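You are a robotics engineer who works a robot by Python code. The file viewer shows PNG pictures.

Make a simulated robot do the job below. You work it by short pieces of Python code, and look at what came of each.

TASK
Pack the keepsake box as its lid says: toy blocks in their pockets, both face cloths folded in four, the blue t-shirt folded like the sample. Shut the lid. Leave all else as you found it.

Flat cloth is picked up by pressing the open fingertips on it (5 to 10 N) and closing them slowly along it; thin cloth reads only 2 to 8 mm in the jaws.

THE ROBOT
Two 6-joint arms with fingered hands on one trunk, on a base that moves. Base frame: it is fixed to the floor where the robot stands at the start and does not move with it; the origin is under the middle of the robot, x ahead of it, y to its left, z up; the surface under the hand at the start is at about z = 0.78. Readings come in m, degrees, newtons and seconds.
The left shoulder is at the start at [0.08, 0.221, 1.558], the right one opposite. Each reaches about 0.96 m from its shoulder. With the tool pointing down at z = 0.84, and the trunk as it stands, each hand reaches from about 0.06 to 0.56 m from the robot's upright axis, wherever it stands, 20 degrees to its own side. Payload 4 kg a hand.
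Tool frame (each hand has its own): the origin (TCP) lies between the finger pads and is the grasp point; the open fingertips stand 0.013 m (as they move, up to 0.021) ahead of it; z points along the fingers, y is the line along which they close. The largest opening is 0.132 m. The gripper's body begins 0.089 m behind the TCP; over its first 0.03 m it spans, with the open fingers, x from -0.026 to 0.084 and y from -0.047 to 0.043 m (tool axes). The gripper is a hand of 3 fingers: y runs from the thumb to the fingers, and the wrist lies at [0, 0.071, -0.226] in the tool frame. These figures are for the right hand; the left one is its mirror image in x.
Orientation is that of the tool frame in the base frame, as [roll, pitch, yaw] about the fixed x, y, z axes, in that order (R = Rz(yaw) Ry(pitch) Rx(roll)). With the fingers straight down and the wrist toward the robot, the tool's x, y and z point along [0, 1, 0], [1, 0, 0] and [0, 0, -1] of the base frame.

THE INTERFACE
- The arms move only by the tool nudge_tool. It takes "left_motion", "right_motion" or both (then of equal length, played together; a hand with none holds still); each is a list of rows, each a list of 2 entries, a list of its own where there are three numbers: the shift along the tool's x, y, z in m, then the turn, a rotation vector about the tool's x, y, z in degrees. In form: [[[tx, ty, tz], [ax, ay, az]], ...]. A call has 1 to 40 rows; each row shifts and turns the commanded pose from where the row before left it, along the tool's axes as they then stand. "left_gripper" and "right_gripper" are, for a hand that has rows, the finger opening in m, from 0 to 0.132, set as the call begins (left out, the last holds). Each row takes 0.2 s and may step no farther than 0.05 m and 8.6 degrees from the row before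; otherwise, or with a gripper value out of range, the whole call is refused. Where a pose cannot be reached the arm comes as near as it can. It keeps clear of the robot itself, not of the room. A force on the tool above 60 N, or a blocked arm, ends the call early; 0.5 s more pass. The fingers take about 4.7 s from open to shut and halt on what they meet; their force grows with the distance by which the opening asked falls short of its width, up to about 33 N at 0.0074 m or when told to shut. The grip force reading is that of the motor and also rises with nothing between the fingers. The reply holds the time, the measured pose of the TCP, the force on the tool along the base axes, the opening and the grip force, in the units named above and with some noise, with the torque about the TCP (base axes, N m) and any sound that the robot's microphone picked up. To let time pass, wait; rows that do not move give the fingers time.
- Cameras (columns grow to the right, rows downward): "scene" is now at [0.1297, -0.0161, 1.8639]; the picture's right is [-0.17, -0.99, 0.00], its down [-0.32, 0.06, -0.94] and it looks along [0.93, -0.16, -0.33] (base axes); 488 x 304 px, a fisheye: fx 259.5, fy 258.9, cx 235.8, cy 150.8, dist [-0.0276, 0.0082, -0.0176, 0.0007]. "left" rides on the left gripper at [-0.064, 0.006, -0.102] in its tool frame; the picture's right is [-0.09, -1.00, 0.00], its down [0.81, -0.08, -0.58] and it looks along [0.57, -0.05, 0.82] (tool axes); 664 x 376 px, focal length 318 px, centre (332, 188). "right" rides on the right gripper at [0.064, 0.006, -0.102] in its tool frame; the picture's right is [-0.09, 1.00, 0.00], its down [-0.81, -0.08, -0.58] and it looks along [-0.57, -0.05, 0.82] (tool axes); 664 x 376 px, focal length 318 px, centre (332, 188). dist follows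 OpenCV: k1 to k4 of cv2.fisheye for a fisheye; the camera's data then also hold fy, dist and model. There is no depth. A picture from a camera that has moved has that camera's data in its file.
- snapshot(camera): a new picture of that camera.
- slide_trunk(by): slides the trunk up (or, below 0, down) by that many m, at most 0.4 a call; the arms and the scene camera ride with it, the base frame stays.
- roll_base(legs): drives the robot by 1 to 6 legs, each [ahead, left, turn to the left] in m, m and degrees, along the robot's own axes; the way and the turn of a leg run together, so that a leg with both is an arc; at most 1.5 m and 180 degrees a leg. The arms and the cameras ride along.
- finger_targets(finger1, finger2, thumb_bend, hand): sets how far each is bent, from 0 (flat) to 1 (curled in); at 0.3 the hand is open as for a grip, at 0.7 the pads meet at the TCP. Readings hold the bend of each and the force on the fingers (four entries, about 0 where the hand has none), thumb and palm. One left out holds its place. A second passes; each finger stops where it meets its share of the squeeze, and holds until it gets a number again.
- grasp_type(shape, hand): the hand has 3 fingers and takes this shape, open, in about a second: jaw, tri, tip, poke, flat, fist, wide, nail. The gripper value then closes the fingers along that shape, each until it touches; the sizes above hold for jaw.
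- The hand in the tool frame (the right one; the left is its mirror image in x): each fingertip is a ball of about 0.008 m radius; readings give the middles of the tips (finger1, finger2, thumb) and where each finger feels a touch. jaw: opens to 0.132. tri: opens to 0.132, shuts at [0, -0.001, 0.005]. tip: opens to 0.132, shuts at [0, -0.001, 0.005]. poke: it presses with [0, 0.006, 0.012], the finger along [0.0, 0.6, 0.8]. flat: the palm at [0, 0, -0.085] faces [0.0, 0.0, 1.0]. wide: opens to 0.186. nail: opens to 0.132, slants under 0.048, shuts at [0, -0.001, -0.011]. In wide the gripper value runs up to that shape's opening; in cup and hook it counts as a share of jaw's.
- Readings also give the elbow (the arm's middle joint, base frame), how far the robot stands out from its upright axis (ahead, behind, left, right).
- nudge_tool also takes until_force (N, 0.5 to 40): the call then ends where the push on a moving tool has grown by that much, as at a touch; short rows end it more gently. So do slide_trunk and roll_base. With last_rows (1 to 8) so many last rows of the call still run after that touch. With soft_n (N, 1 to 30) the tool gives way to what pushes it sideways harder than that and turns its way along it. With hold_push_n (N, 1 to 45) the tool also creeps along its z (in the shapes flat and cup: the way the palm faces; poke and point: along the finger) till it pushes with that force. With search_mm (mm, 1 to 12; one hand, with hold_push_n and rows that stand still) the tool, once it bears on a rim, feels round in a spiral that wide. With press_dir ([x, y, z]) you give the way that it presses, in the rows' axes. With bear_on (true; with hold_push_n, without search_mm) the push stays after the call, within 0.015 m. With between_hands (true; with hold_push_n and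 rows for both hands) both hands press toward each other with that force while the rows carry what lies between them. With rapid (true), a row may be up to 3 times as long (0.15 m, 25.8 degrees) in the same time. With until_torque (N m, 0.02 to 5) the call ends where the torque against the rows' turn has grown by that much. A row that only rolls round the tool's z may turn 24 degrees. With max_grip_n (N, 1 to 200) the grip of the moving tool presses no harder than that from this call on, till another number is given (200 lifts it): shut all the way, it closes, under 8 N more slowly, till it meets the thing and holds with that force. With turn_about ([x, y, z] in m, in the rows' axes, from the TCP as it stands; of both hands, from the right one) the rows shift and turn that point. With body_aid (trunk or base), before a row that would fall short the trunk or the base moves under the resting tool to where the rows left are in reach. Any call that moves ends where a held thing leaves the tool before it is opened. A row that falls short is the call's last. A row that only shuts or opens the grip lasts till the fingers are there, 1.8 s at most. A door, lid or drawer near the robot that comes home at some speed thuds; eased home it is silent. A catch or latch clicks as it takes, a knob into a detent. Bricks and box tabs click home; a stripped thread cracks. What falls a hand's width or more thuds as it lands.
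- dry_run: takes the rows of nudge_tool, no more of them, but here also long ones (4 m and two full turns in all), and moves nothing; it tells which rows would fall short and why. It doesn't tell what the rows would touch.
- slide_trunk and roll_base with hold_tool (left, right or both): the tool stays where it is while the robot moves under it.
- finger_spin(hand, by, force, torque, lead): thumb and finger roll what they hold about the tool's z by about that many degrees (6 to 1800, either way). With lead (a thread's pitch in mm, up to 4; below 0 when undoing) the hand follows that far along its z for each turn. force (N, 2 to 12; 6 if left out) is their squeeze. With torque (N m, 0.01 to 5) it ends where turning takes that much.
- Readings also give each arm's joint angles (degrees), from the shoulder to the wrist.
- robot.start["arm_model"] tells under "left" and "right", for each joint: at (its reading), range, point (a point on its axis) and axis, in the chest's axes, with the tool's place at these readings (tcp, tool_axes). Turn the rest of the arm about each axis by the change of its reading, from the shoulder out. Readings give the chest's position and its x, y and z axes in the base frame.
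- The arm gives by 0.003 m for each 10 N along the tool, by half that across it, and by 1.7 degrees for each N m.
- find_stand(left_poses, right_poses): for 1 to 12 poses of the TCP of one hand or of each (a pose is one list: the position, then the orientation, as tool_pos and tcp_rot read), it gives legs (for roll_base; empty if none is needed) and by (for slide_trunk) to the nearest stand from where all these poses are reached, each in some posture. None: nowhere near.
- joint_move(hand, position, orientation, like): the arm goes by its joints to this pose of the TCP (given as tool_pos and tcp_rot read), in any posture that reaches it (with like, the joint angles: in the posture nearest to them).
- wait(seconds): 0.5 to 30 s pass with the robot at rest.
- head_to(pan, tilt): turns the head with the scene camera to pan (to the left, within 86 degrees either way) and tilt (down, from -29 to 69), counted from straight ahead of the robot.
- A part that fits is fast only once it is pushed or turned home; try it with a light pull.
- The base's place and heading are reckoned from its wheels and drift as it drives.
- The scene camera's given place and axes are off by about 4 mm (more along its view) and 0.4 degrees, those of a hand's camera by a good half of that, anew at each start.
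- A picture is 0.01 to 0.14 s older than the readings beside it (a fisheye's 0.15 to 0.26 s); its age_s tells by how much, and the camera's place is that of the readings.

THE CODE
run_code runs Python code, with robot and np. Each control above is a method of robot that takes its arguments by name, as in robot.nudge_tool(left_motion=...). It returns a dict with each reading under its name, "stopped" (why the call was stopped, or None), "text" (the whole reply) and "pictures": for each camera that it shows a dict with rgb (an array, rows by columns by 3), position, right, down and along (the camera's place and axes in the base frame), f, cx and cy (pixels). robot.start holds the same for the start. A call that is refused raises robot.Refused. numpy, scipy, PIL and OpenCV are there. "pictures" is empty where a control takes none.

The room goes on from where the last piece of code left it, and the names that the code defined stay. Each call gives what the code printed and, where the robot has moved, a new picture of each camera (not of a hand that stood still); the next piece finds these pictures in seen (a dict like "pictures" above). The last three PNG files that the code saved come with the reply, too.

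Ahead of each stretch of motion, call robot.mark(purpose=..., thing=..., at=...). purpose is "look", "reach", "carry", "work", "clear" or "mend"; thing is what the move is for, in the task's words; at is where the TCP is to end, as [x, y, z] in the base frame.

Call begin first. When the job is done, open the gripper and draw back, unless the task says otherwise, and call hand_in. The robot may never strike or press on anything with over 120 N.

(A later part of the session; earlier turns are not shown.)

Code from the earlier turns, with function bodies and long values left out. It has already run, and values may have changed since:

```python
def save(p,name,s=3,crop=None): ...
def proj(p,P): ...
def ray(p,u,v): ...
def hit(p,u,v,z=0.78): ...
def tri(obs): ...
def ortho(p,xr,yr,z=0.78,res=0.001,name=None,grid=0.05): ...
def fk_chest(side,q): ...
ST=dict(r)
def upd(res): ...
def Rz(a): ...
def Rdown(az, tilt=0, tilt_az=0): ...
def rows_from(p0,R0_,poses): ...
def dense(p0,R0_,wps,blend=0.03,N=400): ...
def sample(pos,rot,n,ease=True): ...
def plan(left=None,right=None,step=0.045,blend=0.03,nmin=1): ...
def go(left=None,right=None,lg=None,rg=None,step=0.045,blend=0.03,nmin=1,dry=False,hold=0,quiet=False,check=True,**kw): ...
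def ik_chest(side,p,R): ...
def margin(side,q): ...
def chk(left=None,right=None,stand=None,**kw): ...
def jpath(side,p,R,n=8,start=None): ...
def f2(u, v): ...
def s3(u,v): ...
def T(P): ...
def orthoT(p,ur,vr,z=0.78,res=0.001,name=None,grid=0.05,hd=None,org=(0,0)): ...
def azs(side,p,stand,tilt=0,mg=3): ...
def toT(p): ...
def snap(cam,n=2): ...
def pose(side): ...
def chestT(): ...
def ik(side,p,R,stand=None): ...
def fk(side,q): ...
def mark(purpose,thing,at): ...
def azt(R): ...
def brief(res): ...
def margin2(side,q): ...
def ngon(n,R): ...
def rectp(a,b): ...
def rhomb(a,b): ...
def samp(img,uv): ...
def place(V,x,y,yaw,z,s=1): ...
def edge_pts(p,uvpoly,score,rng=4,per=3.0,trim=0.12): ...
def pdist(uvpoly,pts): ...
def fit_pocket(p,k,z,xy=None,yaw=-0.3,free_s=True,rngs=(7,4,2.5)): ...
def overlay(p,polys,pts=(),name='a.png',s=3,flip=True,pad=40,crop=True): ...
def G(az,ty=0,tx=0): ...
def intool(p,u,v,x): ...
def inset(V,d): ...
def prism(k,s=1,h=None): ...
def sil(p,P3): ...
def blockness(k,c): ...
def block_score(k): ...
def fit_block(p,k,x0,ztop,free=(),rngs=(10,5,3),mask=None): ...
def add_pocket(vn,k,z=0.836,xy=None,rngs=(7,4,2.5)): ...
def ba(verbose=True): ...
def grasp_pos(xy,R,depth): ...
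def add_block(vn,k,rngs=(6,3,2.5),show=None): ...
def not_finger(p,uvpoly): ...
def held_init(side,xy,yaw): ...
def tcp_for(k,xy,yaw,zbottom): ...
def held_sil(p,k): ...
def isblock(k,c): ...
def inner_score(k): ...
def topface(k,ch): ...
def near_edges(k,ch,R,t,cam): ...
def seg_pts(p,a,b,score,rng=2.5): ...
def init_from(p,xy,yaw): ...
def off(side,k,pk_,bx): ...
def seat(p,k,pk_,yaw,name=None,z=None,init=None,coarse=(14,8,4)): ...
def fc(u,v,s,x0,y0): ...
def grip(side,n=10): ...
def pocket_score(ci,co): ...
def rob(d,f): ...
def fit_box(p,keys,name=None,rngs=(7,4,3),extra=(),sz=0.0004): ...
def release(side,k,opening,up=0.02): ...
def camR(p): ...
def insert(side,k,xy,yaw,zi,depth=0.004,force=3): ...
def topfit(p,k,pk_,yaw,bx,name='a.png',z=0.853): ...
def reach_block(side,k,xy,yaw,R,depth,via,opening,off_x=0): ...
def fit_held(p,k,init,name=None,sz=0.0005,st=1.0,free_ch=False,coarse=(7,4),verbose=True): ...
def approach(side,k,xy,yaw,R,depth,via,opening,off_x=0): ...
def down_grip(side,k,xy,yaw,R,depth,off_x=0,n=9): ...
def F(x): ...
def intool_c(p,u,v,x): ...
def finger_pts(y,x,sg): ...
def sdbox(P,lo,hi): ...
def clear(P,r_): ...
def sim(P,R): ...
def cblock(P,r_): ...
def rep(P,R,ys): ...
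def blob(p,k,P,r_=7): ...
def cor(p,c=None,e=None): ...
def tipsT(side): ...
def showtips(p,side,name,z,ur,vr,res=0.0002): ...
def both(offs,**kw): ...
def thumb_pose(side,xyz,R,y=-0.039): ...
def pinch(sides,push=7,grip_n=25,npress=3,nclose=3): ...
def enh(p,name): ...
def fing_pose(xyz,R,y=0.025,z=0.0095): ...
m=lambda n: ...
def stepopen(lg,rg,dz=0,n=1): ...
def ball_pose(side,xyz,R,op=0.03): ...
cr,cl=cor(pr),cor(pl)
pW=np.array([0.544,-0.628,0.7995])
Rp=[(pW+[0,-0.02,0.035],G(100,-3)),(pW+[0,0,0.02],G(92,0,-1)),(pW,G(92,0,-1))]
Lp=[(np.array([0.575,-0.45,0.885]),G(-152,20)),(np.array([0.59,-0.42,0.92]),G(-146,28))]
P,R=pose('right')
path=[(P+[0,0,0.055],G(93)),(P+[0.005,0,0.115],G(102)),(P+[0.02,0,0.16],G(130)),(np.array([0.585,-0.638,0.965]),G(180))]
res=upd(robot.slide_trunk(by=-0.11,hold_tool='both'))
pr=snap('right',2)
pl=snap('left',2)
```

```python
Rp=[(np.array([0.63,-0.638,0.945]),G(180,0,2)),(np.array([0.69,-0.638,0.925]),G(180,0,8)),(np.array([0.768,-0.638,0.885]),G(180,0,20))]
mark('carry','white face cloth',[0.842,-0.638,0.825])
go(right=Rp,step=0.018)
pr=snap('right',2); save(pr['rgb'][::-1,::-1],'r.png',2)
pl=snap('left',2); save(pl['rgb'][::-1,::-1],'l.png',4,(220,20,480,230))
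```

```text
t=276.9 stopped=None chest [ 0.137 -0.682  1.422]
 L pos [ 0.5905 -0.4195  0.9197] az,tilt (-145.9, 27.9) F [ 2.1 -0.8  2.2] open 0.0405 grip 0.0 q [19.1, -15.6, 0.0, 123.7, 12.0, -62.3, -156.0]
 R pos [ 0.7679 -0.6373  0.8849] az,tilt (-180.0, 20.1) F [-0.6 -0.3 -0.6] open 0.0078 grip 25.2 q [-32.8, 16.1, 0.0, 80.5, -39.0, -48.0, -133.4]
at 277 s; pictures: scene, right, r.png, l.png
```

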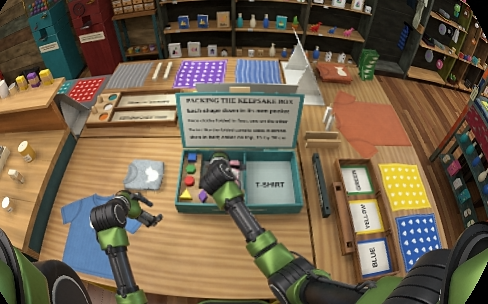

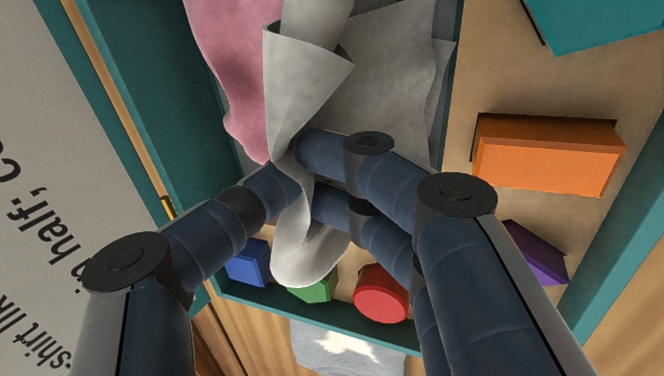

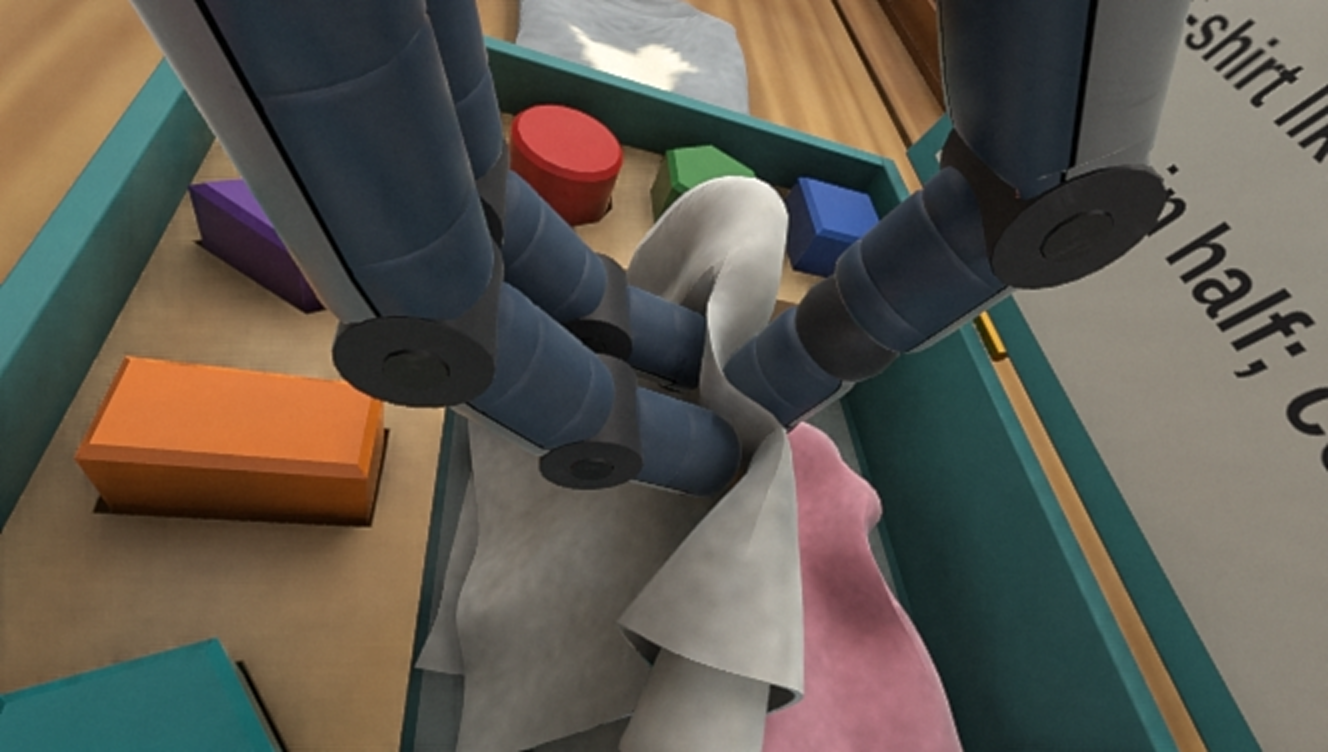

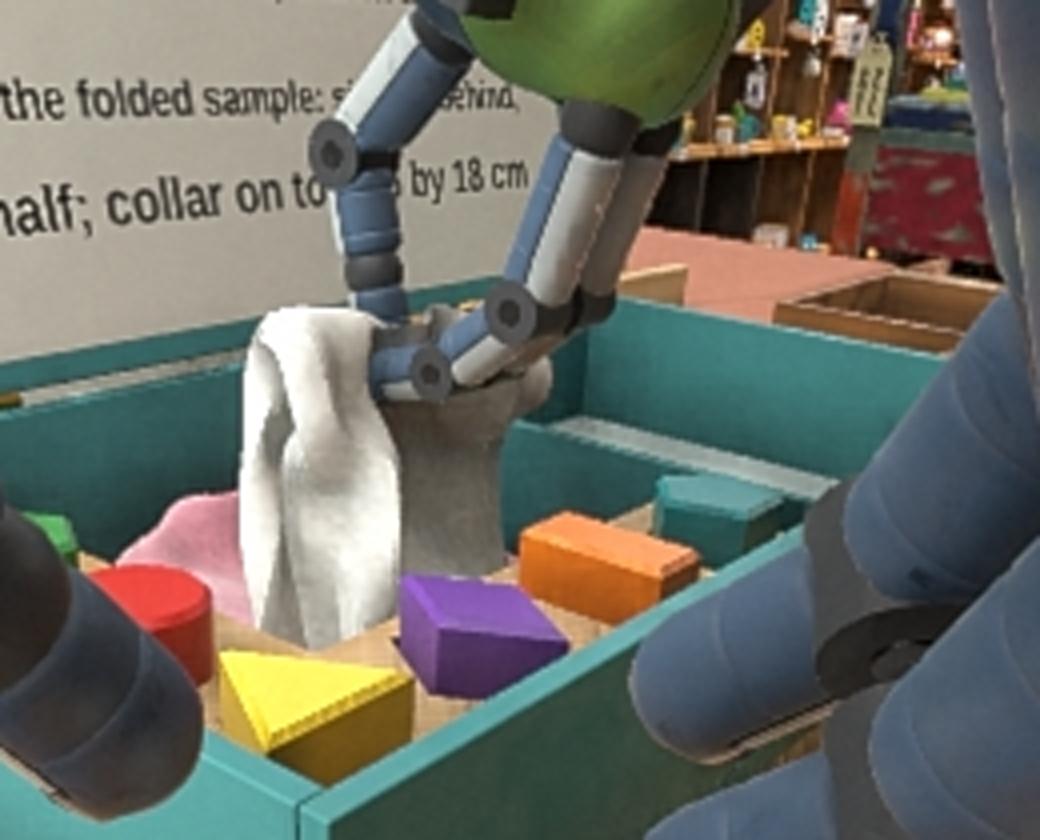

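```python
Rp=[(np.array([0.805,-0.637,0.865]),G(180,0,21)),(np.array([0.831,-0.637,0.842]),G(180,0,22)),(np.array([0.843,-0.637,0.822]),G(180,0,22))]
go(right=Rp,step=0.01,blend=0.015,until_force=4)
pr=snap('right',2); save(pr['rgb'][::-1,::-1],'r.png',2)
pl=snap('left',2); save(pl['rgb'][::-1,::-1],'l.png',4,(220,20,480,230))
```

```text
t=281.7 stopped=None chest [ 0.138 -0.682  1.422]
 L pos [ 0.5906 -0.4194  0.9196] az,tilt (-145.9, 27.9) F [ 1.8 -0.7  2.2] open 0.0405 grip 0.0 q [19.1, -15.6, 0.0, 123.7, 12.0, -62.3, -156.0]
 R pos [ 0.8427 -0.6371  0.8213] az,tilt (-179.9, 21.8) F [-0.2 -0.3  0.3] open 0.0078 grip 25.0 q [-29.1, 29.7, 0.0, 48.2, -55.2, -31.7, -114.7]
at 282 s; pictures: scene, right, r.png, l.png
```

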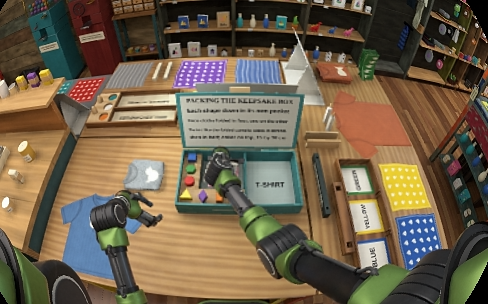

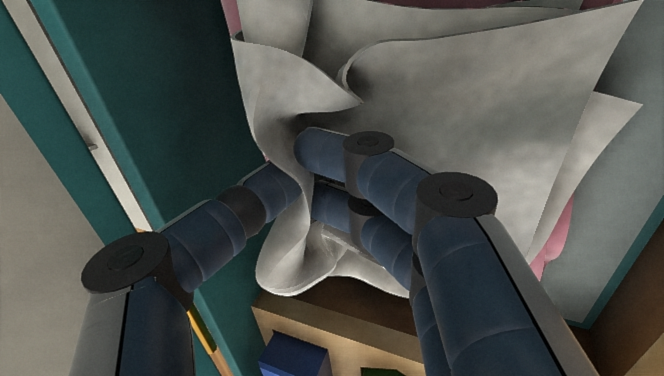

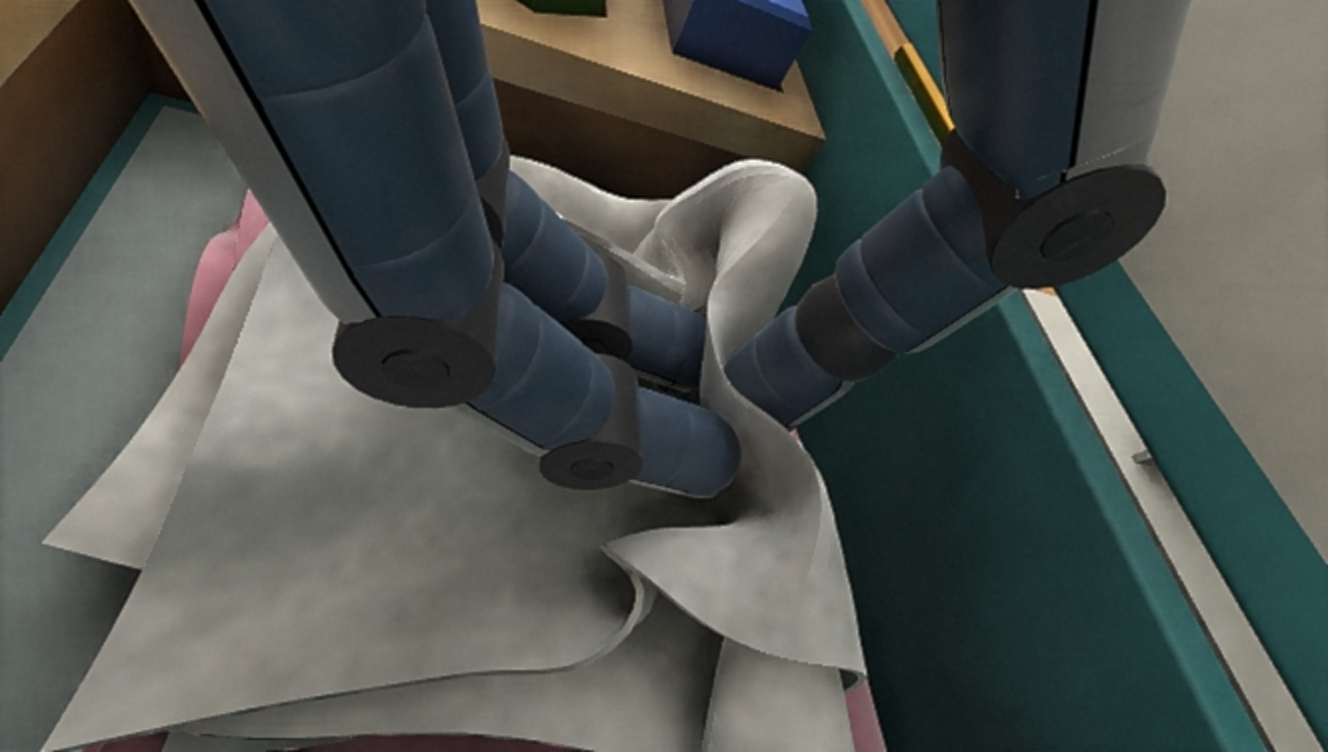

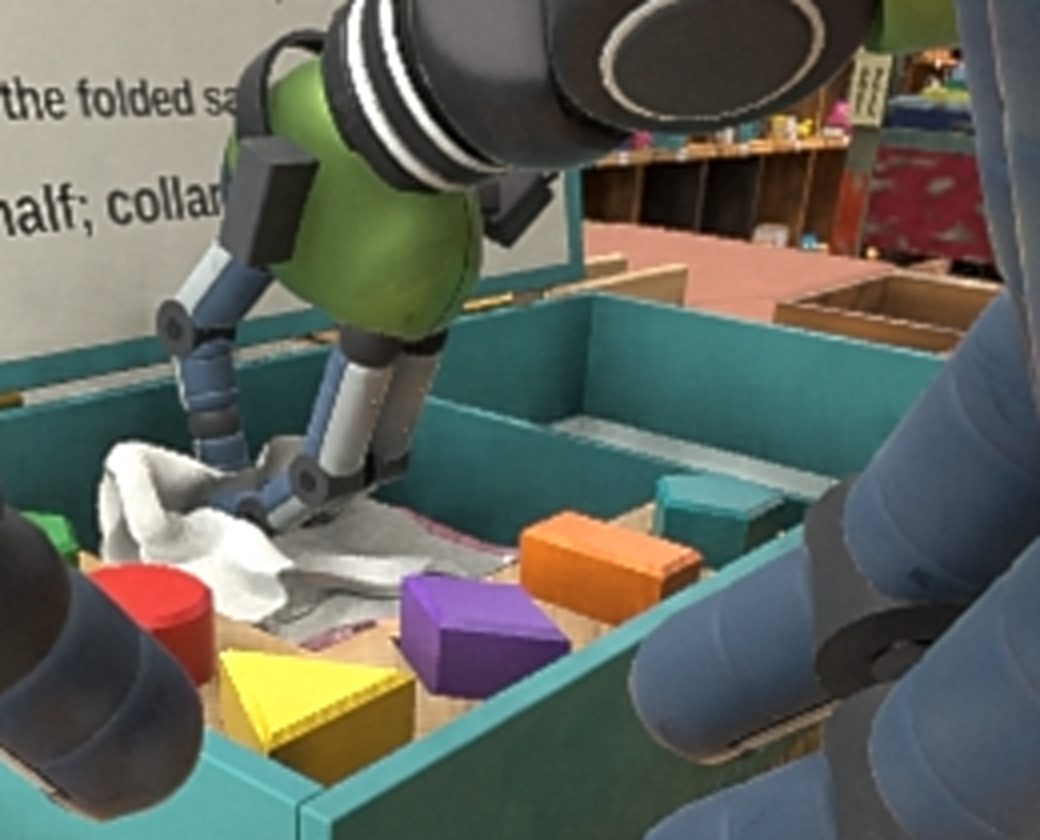

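```python
P,R=pose('right')
mark('clear','white face cloth',[0.80,-0.66,0.93])
go(right=[(P+[0.004,0,0.0],R)],rg=0.02,hold=4,quiet=True)
P,R=pose('right')
go(right=[(P+[0.002,0,0.04],R),(np.array([0.80,-0.665,0.925]),G(175,0,8))],step=0.02,blend=0.02)
pr=snap('right',2); save(pr['rgb'][::-1,::-1],'r.png',2)
pl=snap('left',2); save(pl['rgb'][::-1,::-1],'l.png',4,(220,20,480,230))
ortho(cor(pr),(0.70,0.92),(-0.75,-0.52),0.805,0.0003,'o.png',0.02);
```

```text
t=285.0 stopped=None chest [ 0.138 -0.682  1.422]
 L pos [ 0.5906 -0.4196  0.9196] az,tilt (-145.9, 27.9) F [ 2.1 -0.5  2.3] open 0.0405 grip 0.1 q [19.1, -15.6, 0.0, 123.7, 12.0, -62.3, -156.0]
 R pos [ 0.7993 -0.6653  0.9248] az,tilt (175.0, 8.2) F [ 0.1 -0.4 -0.5] open 0.0215 grip 0.1 q [-27.1, 25.8, 0.0, 77.0, -26.9, -62.0, -144.0]
at 285 s; pictures: scene, right, r.png, l.png, o.png
```

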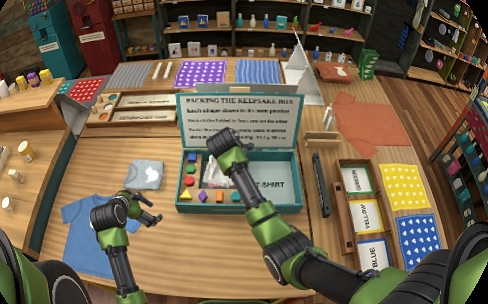

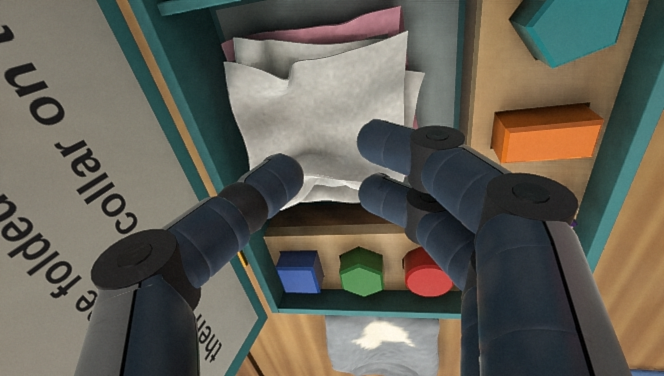

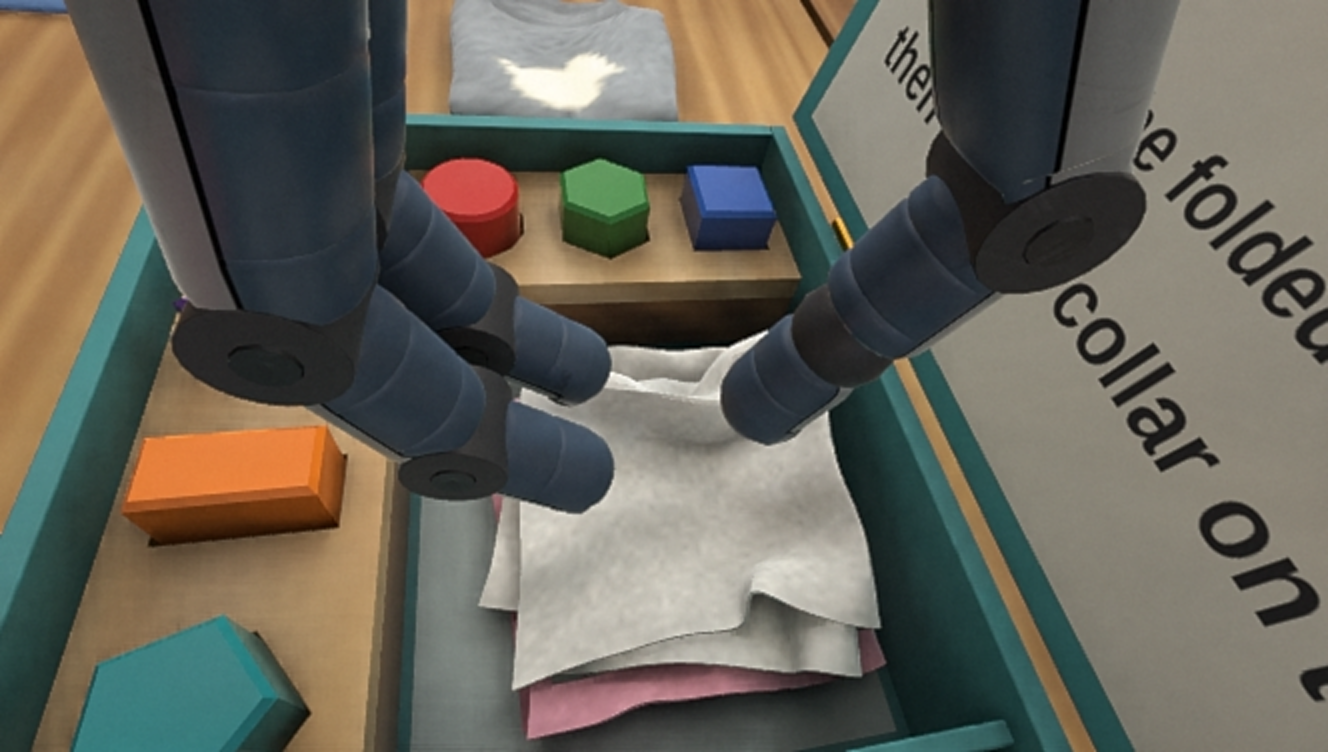

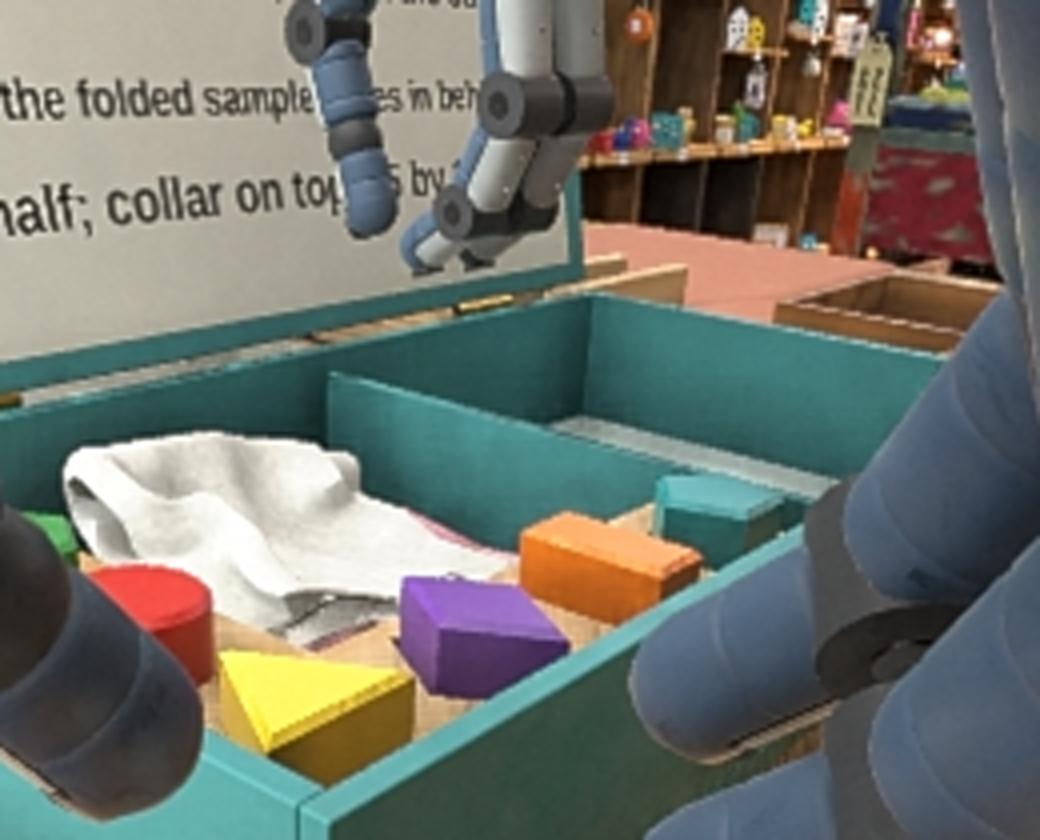

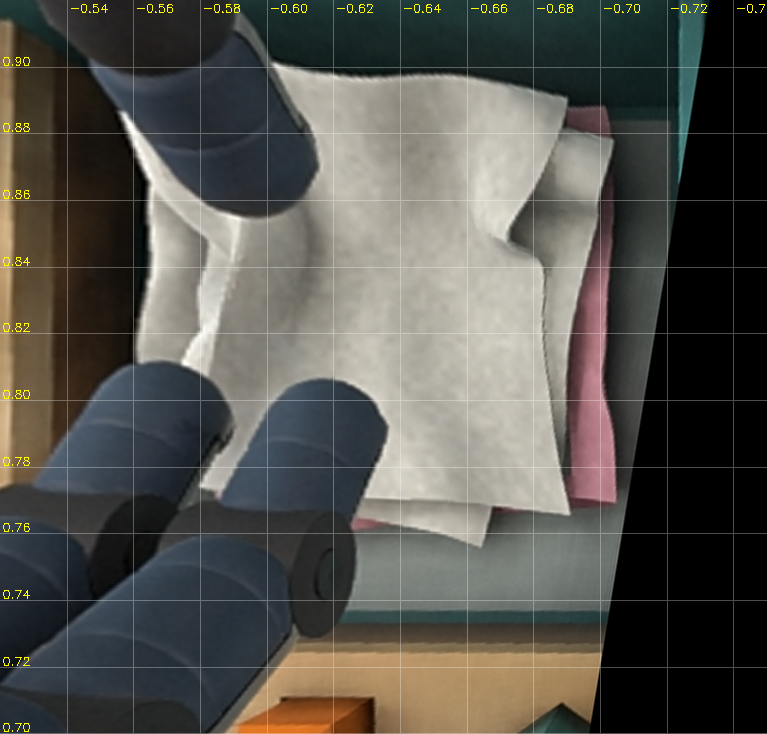

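```python
cr,cl=cor(pr),cor(pl)
f4=lambda x,y:f2(2*(220+x/4),2*(20+y/4))
print('FR',tri([(cr,*f2(878,628)),(cl,*f4(357,460))]))
def hitv(p,u,v,vv):
    d=ray(p,u,v); d=d[1] if isinstance(d,tuple) else d; o=np.array(p['position']); return o+d*(vv-o[1])/d[1]
for n,xy,vv in [('FLtop',(80,448),-0.575),('FLtop',(80,448),-0.585),('mid',(210,433),-0.635),('leftridge',(210,512),-0.59)]: print(n,hitv(cl,*f4(*xy),vv).round(3))
print('near corner',tri([(cr,*f2(513,690)),(cl,*f4(515,558))]))
```

```text
FR (array([ 0.86669583, -0.70055323,  0.82513193]), [0.012390482040515776, 0.012390482040515894])
FLtop [ 0.859 -0.575  0.851]
FLtop [ 0.873 -0.585  0.846]
mid [ 0.865 -0.635  0.843]
leftridge [ 0.815 -0.59   0.838]
near corner (array([ 0.76608081, -0.69142431,  0.80741893]), [4.769461177342728e-05, 4.769461177351679e-05])
at 285 s; pictures: none, as the robot has not moved
```

```python
Rb=G(180,0,22)
def pat(v,first):
    w=[(np.array([0.853,v,0.872]),Rb)] if first else [(pose('right')[0]+[0,0,0.04],Rb),(np.array([0.853,v,0.858]),Rb)]
    go(right=w,step=0.025,blend=0.015,quiet=True)
    go(right=[(np.array([0.850,v,0.806]),Rb)],step=0.008,until_force=4)
mark('work','white face cloth',[0.85,-0.598,0.808])
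pat(-0.598,True)
pr=snap('right',2); save(pr['rgb'][::-1,::-1],'r.png',2)
pl=snap('left',2); save(pl['rgb'][::-1,::-1],'l.png',4,(220,20,480,230))
```

```text
t=290.6 stopped=stopped in row 10 (right hand): the force on the tool changed by as much as was asked; the commanded pose now lies on the row's line, as far along as the tool got chest [ 0.138 -0.681  1.421]
 L pos [ 0.5909 -0.4193  0.9194] az,tilt (-145.9, 27.9) F [ 1.7 -0.3  2. ] open 0.0405 grip 0.1 q [19.1, -15.6, 0.0, 123.7, 12.0, -62.3, -156.0]
 R pos [ 0.8517 -0.5968  0.8171] az,tilt (179.9, 22.1) F [ 0.4 -0.3  3.4] open 0.0194 grip 0.0 q [-32.2, 38.5, 0.0, 31.9, -68.3, -30.7, -98.3]
at 291 s; pictures: scene, right, r.png, l.png
```

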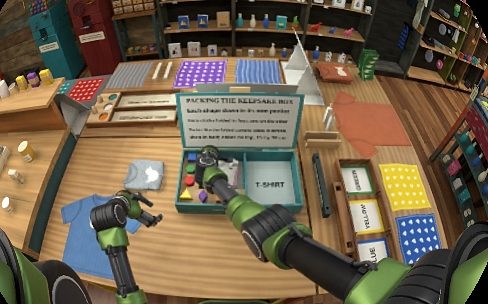

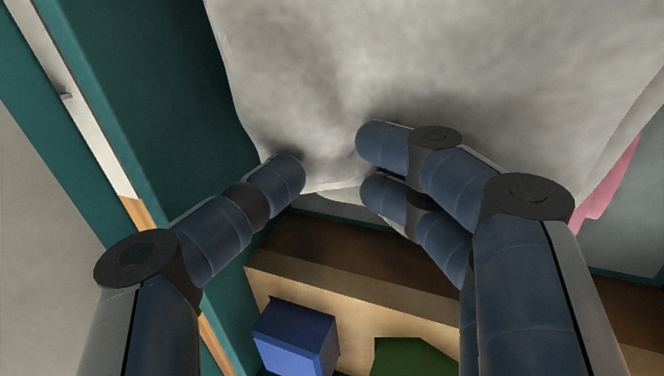

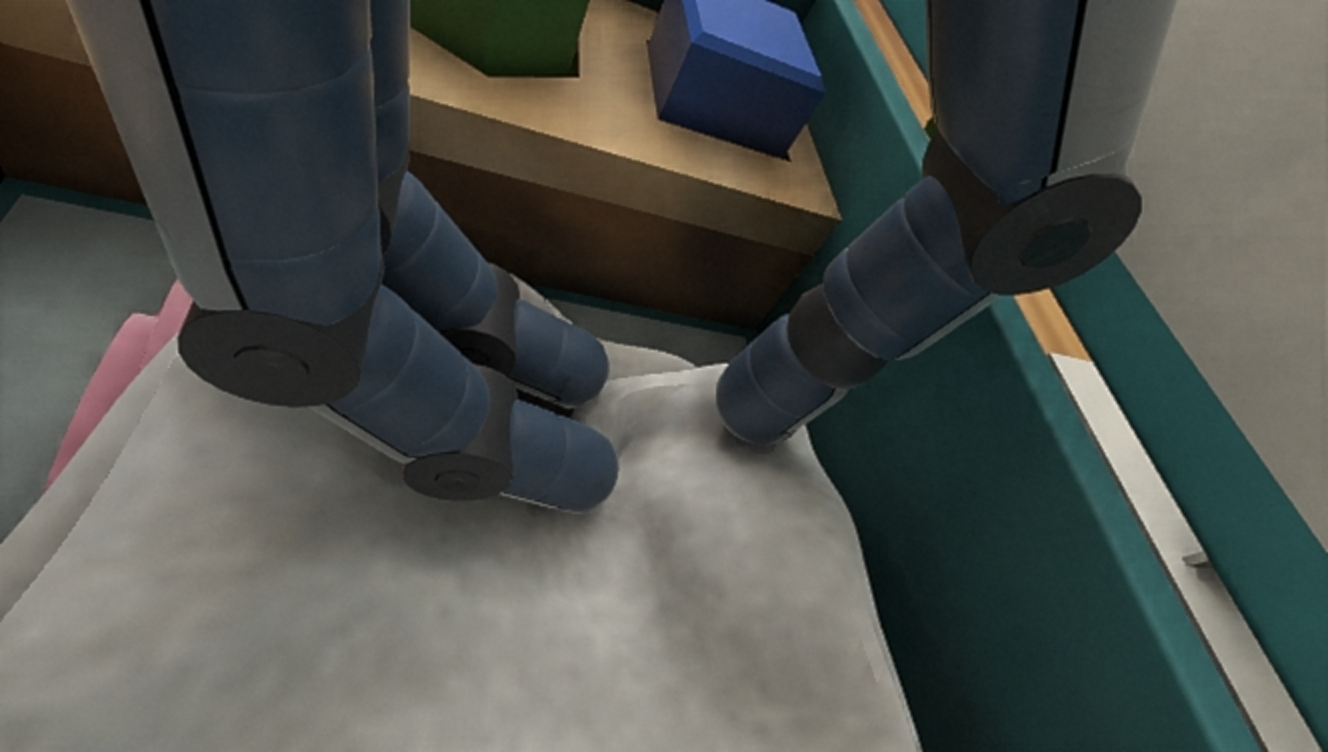

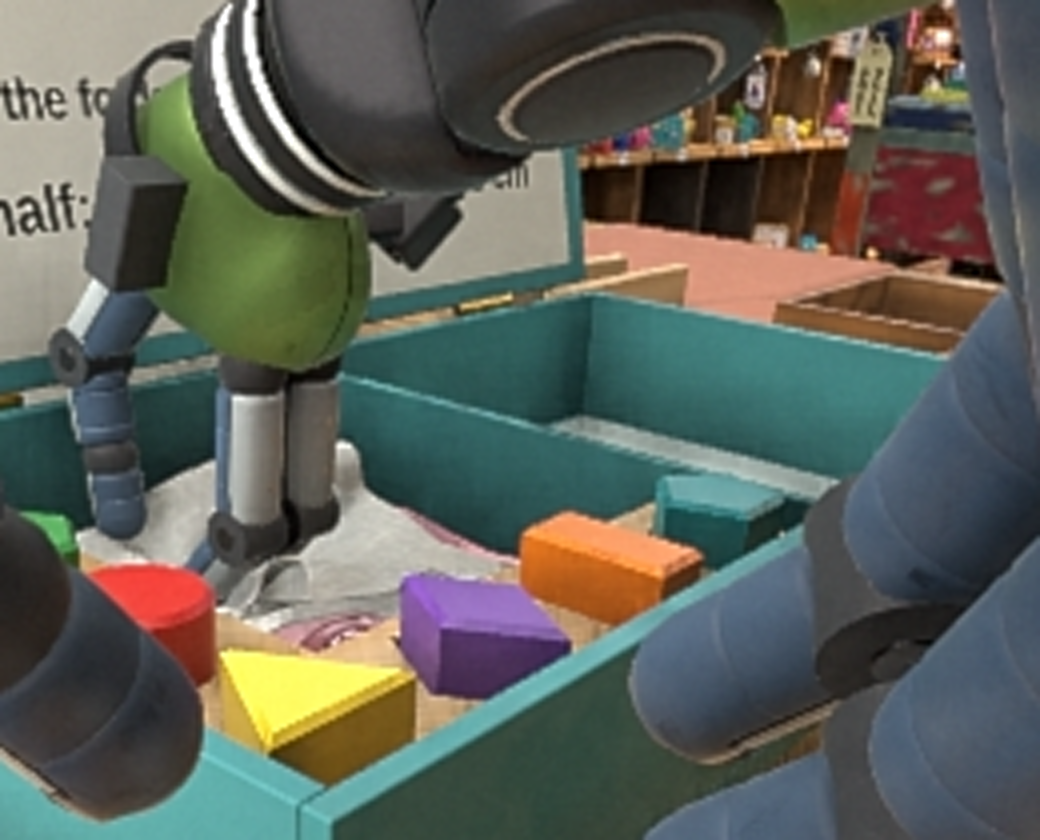

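```python
mark('work','white face cloth',[0.85,-0.665,0.81])
P,_=pose('right')
go(right=[(P+[0,0,0.04],Rb),(np.array([0.853,-0.665,0.86]),Rb),(np.array([0.852,-0.665,0.835]),Rb)],step=0.02,blend=0.015,quiet=True)
go(right=[(np.array([0.850,-0.665,0.808]),Rb)],step=0.008,until_force=4)
P,R=pose('right')
mark('clear','white face cloth',[0.79,-0.67,0.93])
go(right=[(P+[0,0,0.045],R),(np.array([0.79,-0.675,0.93]),G(175,0,8))],step=0.025,blend=0.02)
pr=snap('right',2); save(pr['rgb'][::-1,::-1],'r.png',2)
pl=snap('left',2); save(pl['rgb'][::-1,::-1],'l.png',4,(220,20,480,230))
ortho(cor(pr),(0.70,0.92),(-0.75,-0.52),0.81,0.0003,'o.png',0.02);
```

```text
t=294.6 stopped=stopped in row 5 (right hand): the force on the tool changed by as much as was asked; the commanded pose now lies on the row's line, as far along as the tool got chest [ 0.138 -0.682  1.421]
 L pos [ 0.591  -0.4195  0.9194] az,tilt (-145.9, 27.9) F [ 1.1 -0.4  1.7] open 0.0405 grip 0.1 q [19.1, -15.5, 0.0, 123.6, 12.0, -62.3, -156.0]
 R pos [ 0.8508 -0.6648  0.8167] az,tilt (-179.6, 21.8) F [-1.6 -1.3  3.7] open 0.0199 grip 0.1 q [-26.0, 28.6, 0.0, 49.3, -52.7, -28.9, -118.4]
t=296.6 stopped=None chest [ 0.138 -0.682  1.422]
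 L pos [ 0.5906 -0.4196  0.9197] az,tilt (-145.9, 27.9) F [ 1.4 -0.5  1.9] open 0.0405 grip 0.1 q [19.1, -15.6, 0.0, 123.7, 12.0, -62.3, -156.0]
 R pos [ 0.7891 -0.6753  0.9287] az,tilt (174.8, 8.4) F [ 0.3 -0.9 -1. ] open 0.0201 grip 0.2 q [-26.5, 23.5, 0.0, 81.2, -26.0, -63.3, -145.1]
at 297 s; pictures: scene, right, r.png, l.png, o.png
```

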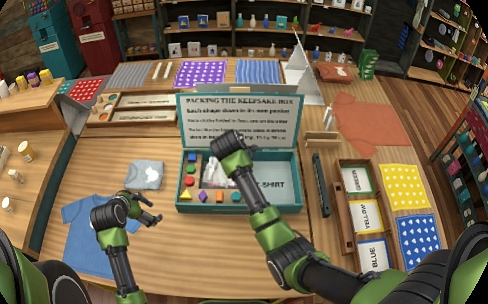

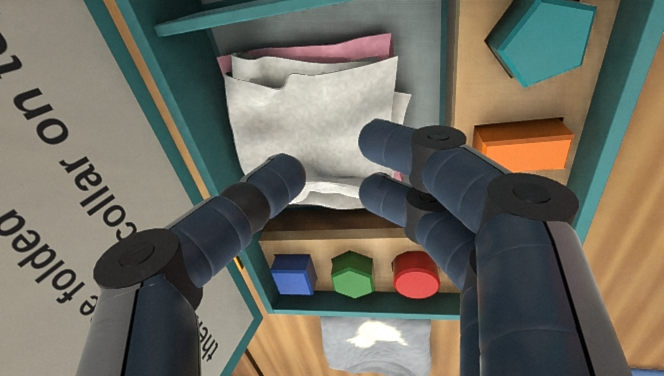

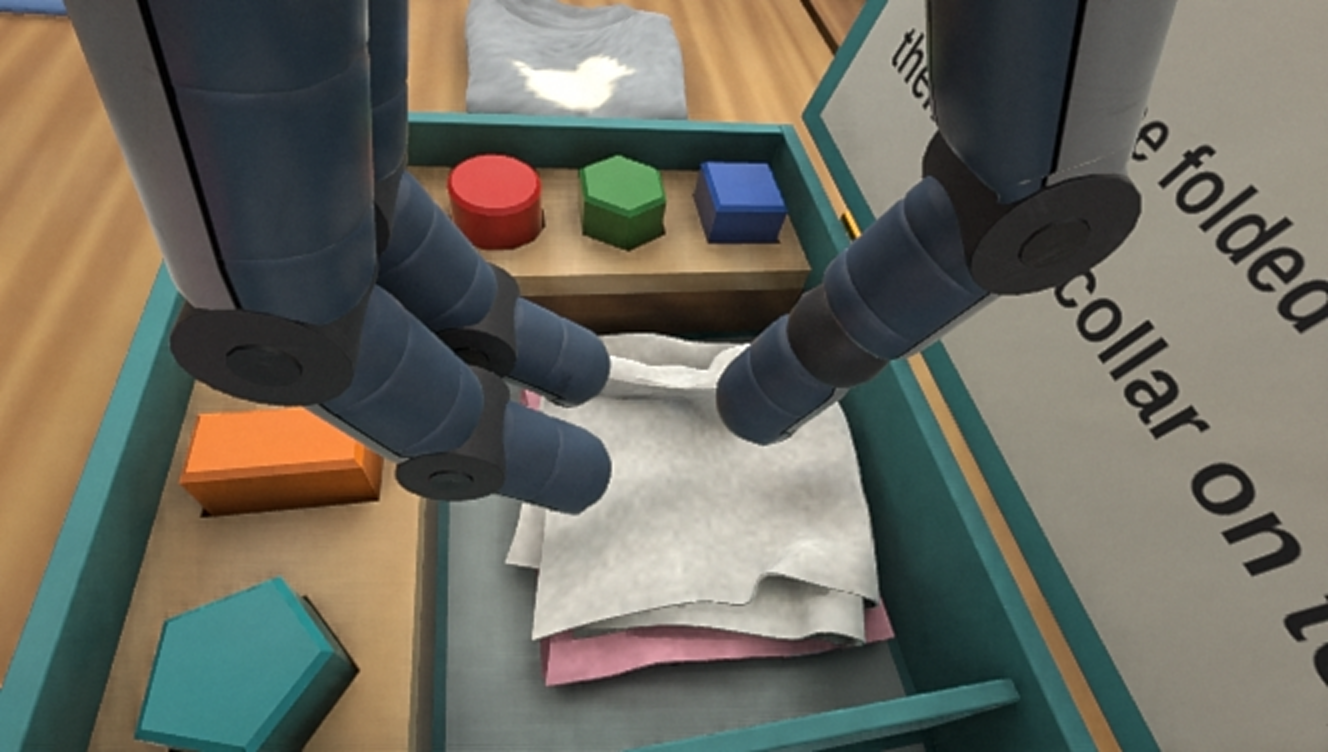

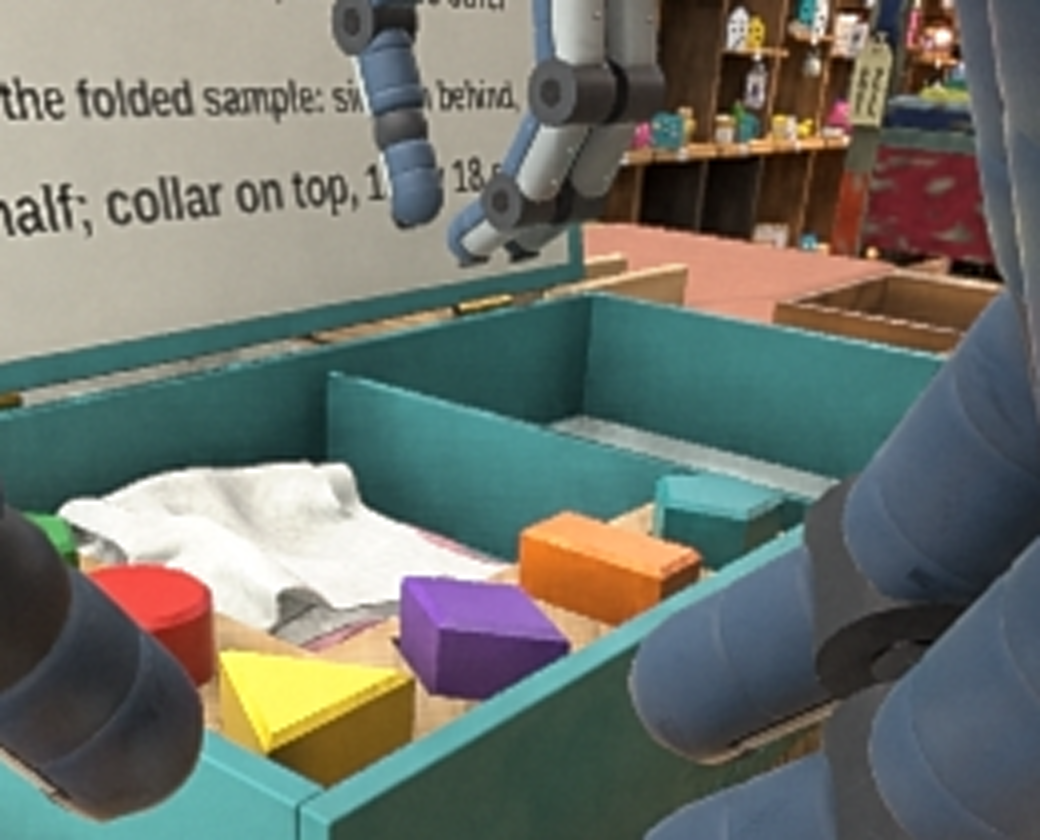

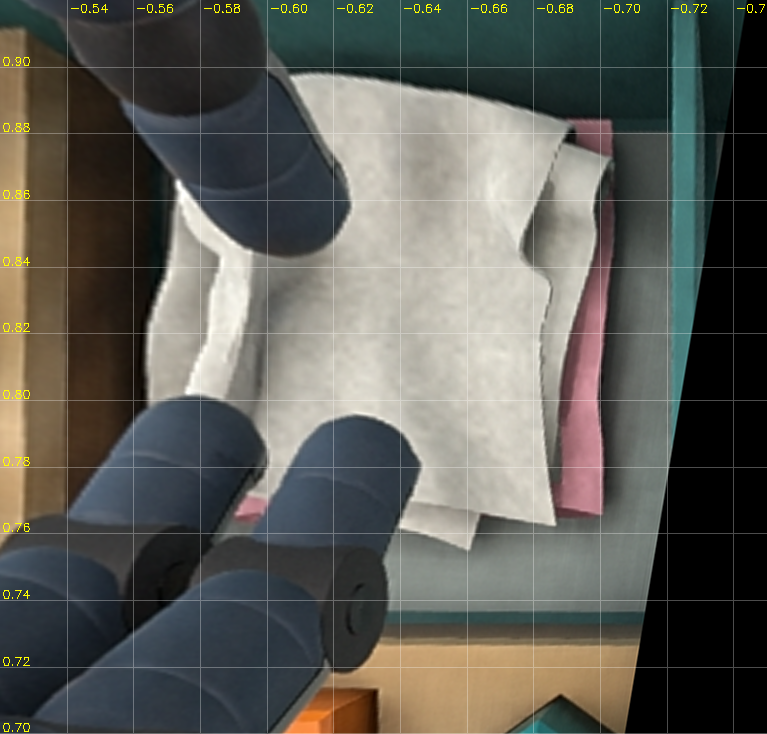

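```python
ps=snap('scene',4); ortho(cor(ps),(0.28,1.0),(-0.50,0.22),0.784,0.0008,'o.png',0.05);
def tab(poses,stands):
    for st in stands:
        out=[]
        for side,p,Rr in poses:
            q=ik(side,p,Rr,st); out.append('None' if q is None else '%d(%d,%d,%d,%d)'%(margin(side,q),q[0],q[1],q[3],q[5]))
        print(st,' '.join(out))
print('near side')
near=[('left',p,G(-178,0,tx)) for p,tx in [((0.495,-0.02,0.797),0),((0.63,-0.02,0.97),0),((0.55,-0.02,0.88),20),((0.47,-0.02,0.835),40),((0.44,-0.02,0.815),55)]]
tab(near,[(u,-0.135,0,z) for u in (0.08,0.0,-0.08,-0.15) for z in (1.53,1.42,1.3)])
print('far side')
far=[('left',p,G(-178,0,tx)) for p,tx in [((0.595,-0.02,0.797),0),((0.48,-0.02,0.96),0),((0.55,-0.02,0.89),-20),((0.61,-0.02,0.84),-35),((0.65,-0.02,0.815),-40),((0.65,-0.02,0.815),-55)]]
tab(far,[(u,-0.135,0,z) for u in (0.16,0.10,0.04) for z in (1.58,1.53,1.45)])
```

```text
near side
(0.08, -0.135, 0, 1.53) 30(-21,-10,83,-38) 10(-14,5,96,-63) 46(-23,-14,95,-32) 42(-44,-23,82,-47) 38(-62,-17,60,-76)
(0.08, -0.135, 0, 1.42) 21(-21,-13,106,-56) 6(-14,9,109,-81) 28(-23,-16,115,-46) 34(-44,-31,107,-45) 35(-62,-30,92,-69)
(0.08, -0.135, 0, 1.3) 14(-21,-11,124,-75) 3(-14,20,118,-100) 14(-23,-11,132,-65) 17(-44,-34,129,-48) 27(-62,-38,118,-65)
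(0.0, -0.135, 0, 1.53) 23(-17,1,71,-36) 8(-12,17,79,-59) 37(-18,-3,85,-29) 48(-29,-14,76,-34) 31(-38,-11,56,-61)
(0.0, -0.135, 0, 1.42) 15(-17,-2,95,-55) 5(-12,21,93,-76) 21(-18,-4,105,-44) 43(-29,-22,101,-31) 42(-38,-23,89,-49)
(0.0, -0.135, 0, 1.3) 10(-17,0,113,-74) 2(-12,29,102,-93) 11(-18,0,120,-63) 23(-29,-24,123,-37) 32(-38,-30,114,-42)
(-0.08, -0.135, 0, 1.53) 21(-14,15,53,-31) 8(-10,32,57,-51) 34(-15,8,70,-25) 41(-22,-4,66,-28) 19(-27,-1,45,-56)
(-0.08, -0.135, 0, 1.42) 12(-14,9,80,-52) 5(-10,33,74,-68) 17(-15,6,91,-42) 53(-22,-11,93,-24) 34(-27,-14,82,-39)
(-0.08, -0.135, 0, 1.3) 8(-14,10,99,-71) 2(-10,39,83,-84) 9(-15,10,107,-60) 32(-22,-12,114,-32) 38(-27,-20,108,-30)
(-0.15, -0.135, 0, 1.53) 13(-12,37,15,-16) None 39(-12,21,52,-19) 32(-18,7,53,-26) 11(-21,13,26,-58)
(-0.15, -0.135, 0, 1.42) 11(-12,21,64,-47) 5(-9,46,49,-57) 16(-12,17,77,-37) 63(-18,-1,83,-19) 28(-21,-5,74,-34)
(-0.15, -0.135, 0, 1.3) 6(-12,21,84,-67) 3(-9,50,62,-74) 8(-12,20,93,-56) 33(-18,-2,105,-30) 46(-21,-10,100,-23)
far side
(0.16, -0.135, 0, 1.58) 35(-20,-3,67,-30) 30(-31,-27,116,-56) 14(-17,-4,87,-64) 7(-13,19,46,-60) None None
(0.16, -0.135, 0, 1.53) 28(-20,-7,81,-38) 22(-31,-27,124,-64) 12(-17,-6,97,-73) 7(-13,14,62,-72) 5(-11,34,24,-58) None
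(0.16, -0.135, 0, 1.45) 21(-20,-10,98,-51) 10(-31,-25,136,-77) 11(-17,-5,110,-86) 7(-13,11,79,-87) 5(-11,23,58,-81) None
(0.1, -0.135, 0, 1.58) 31(-17,6,56,-27) 24(-24,-18,110,-56) 11(-15,4,77,-63) None None None
(0.1, -0.135, 0, 1.53) 23(-17,1,71,-36) 21(-24,-18,118,-64) 10(-15,2,88,-71) 6(-11,27,42,-65) None None
(0.1, -0.135, 0, 1.45) 17(-17,-2,89,-50) 16(-24,-16,130,-77) 8(-15,3,101,-85) 5(-11,22,65,-82) 4(-10,38,31,-70) None
(0.04, -0.135, 0, 1.58) 33(-14,18,39,-21) 18(-20,-10,103,-56) 9(-13,14,65,-60) None None None
(0.04, -0.135, 0, 1.53) 21(-14,11,59,-33) 16(-20,-10,111,-64) 8(-13,12,76,-69) None None None
(0.04, -0.135, 0, 1.45) 14(-14,7,78,-48) 12(-20,-7,122,-77) 7(-13,11,89,-82) 4(-10,34,44,-74) None None
at 297 s; pictures: o.png
```

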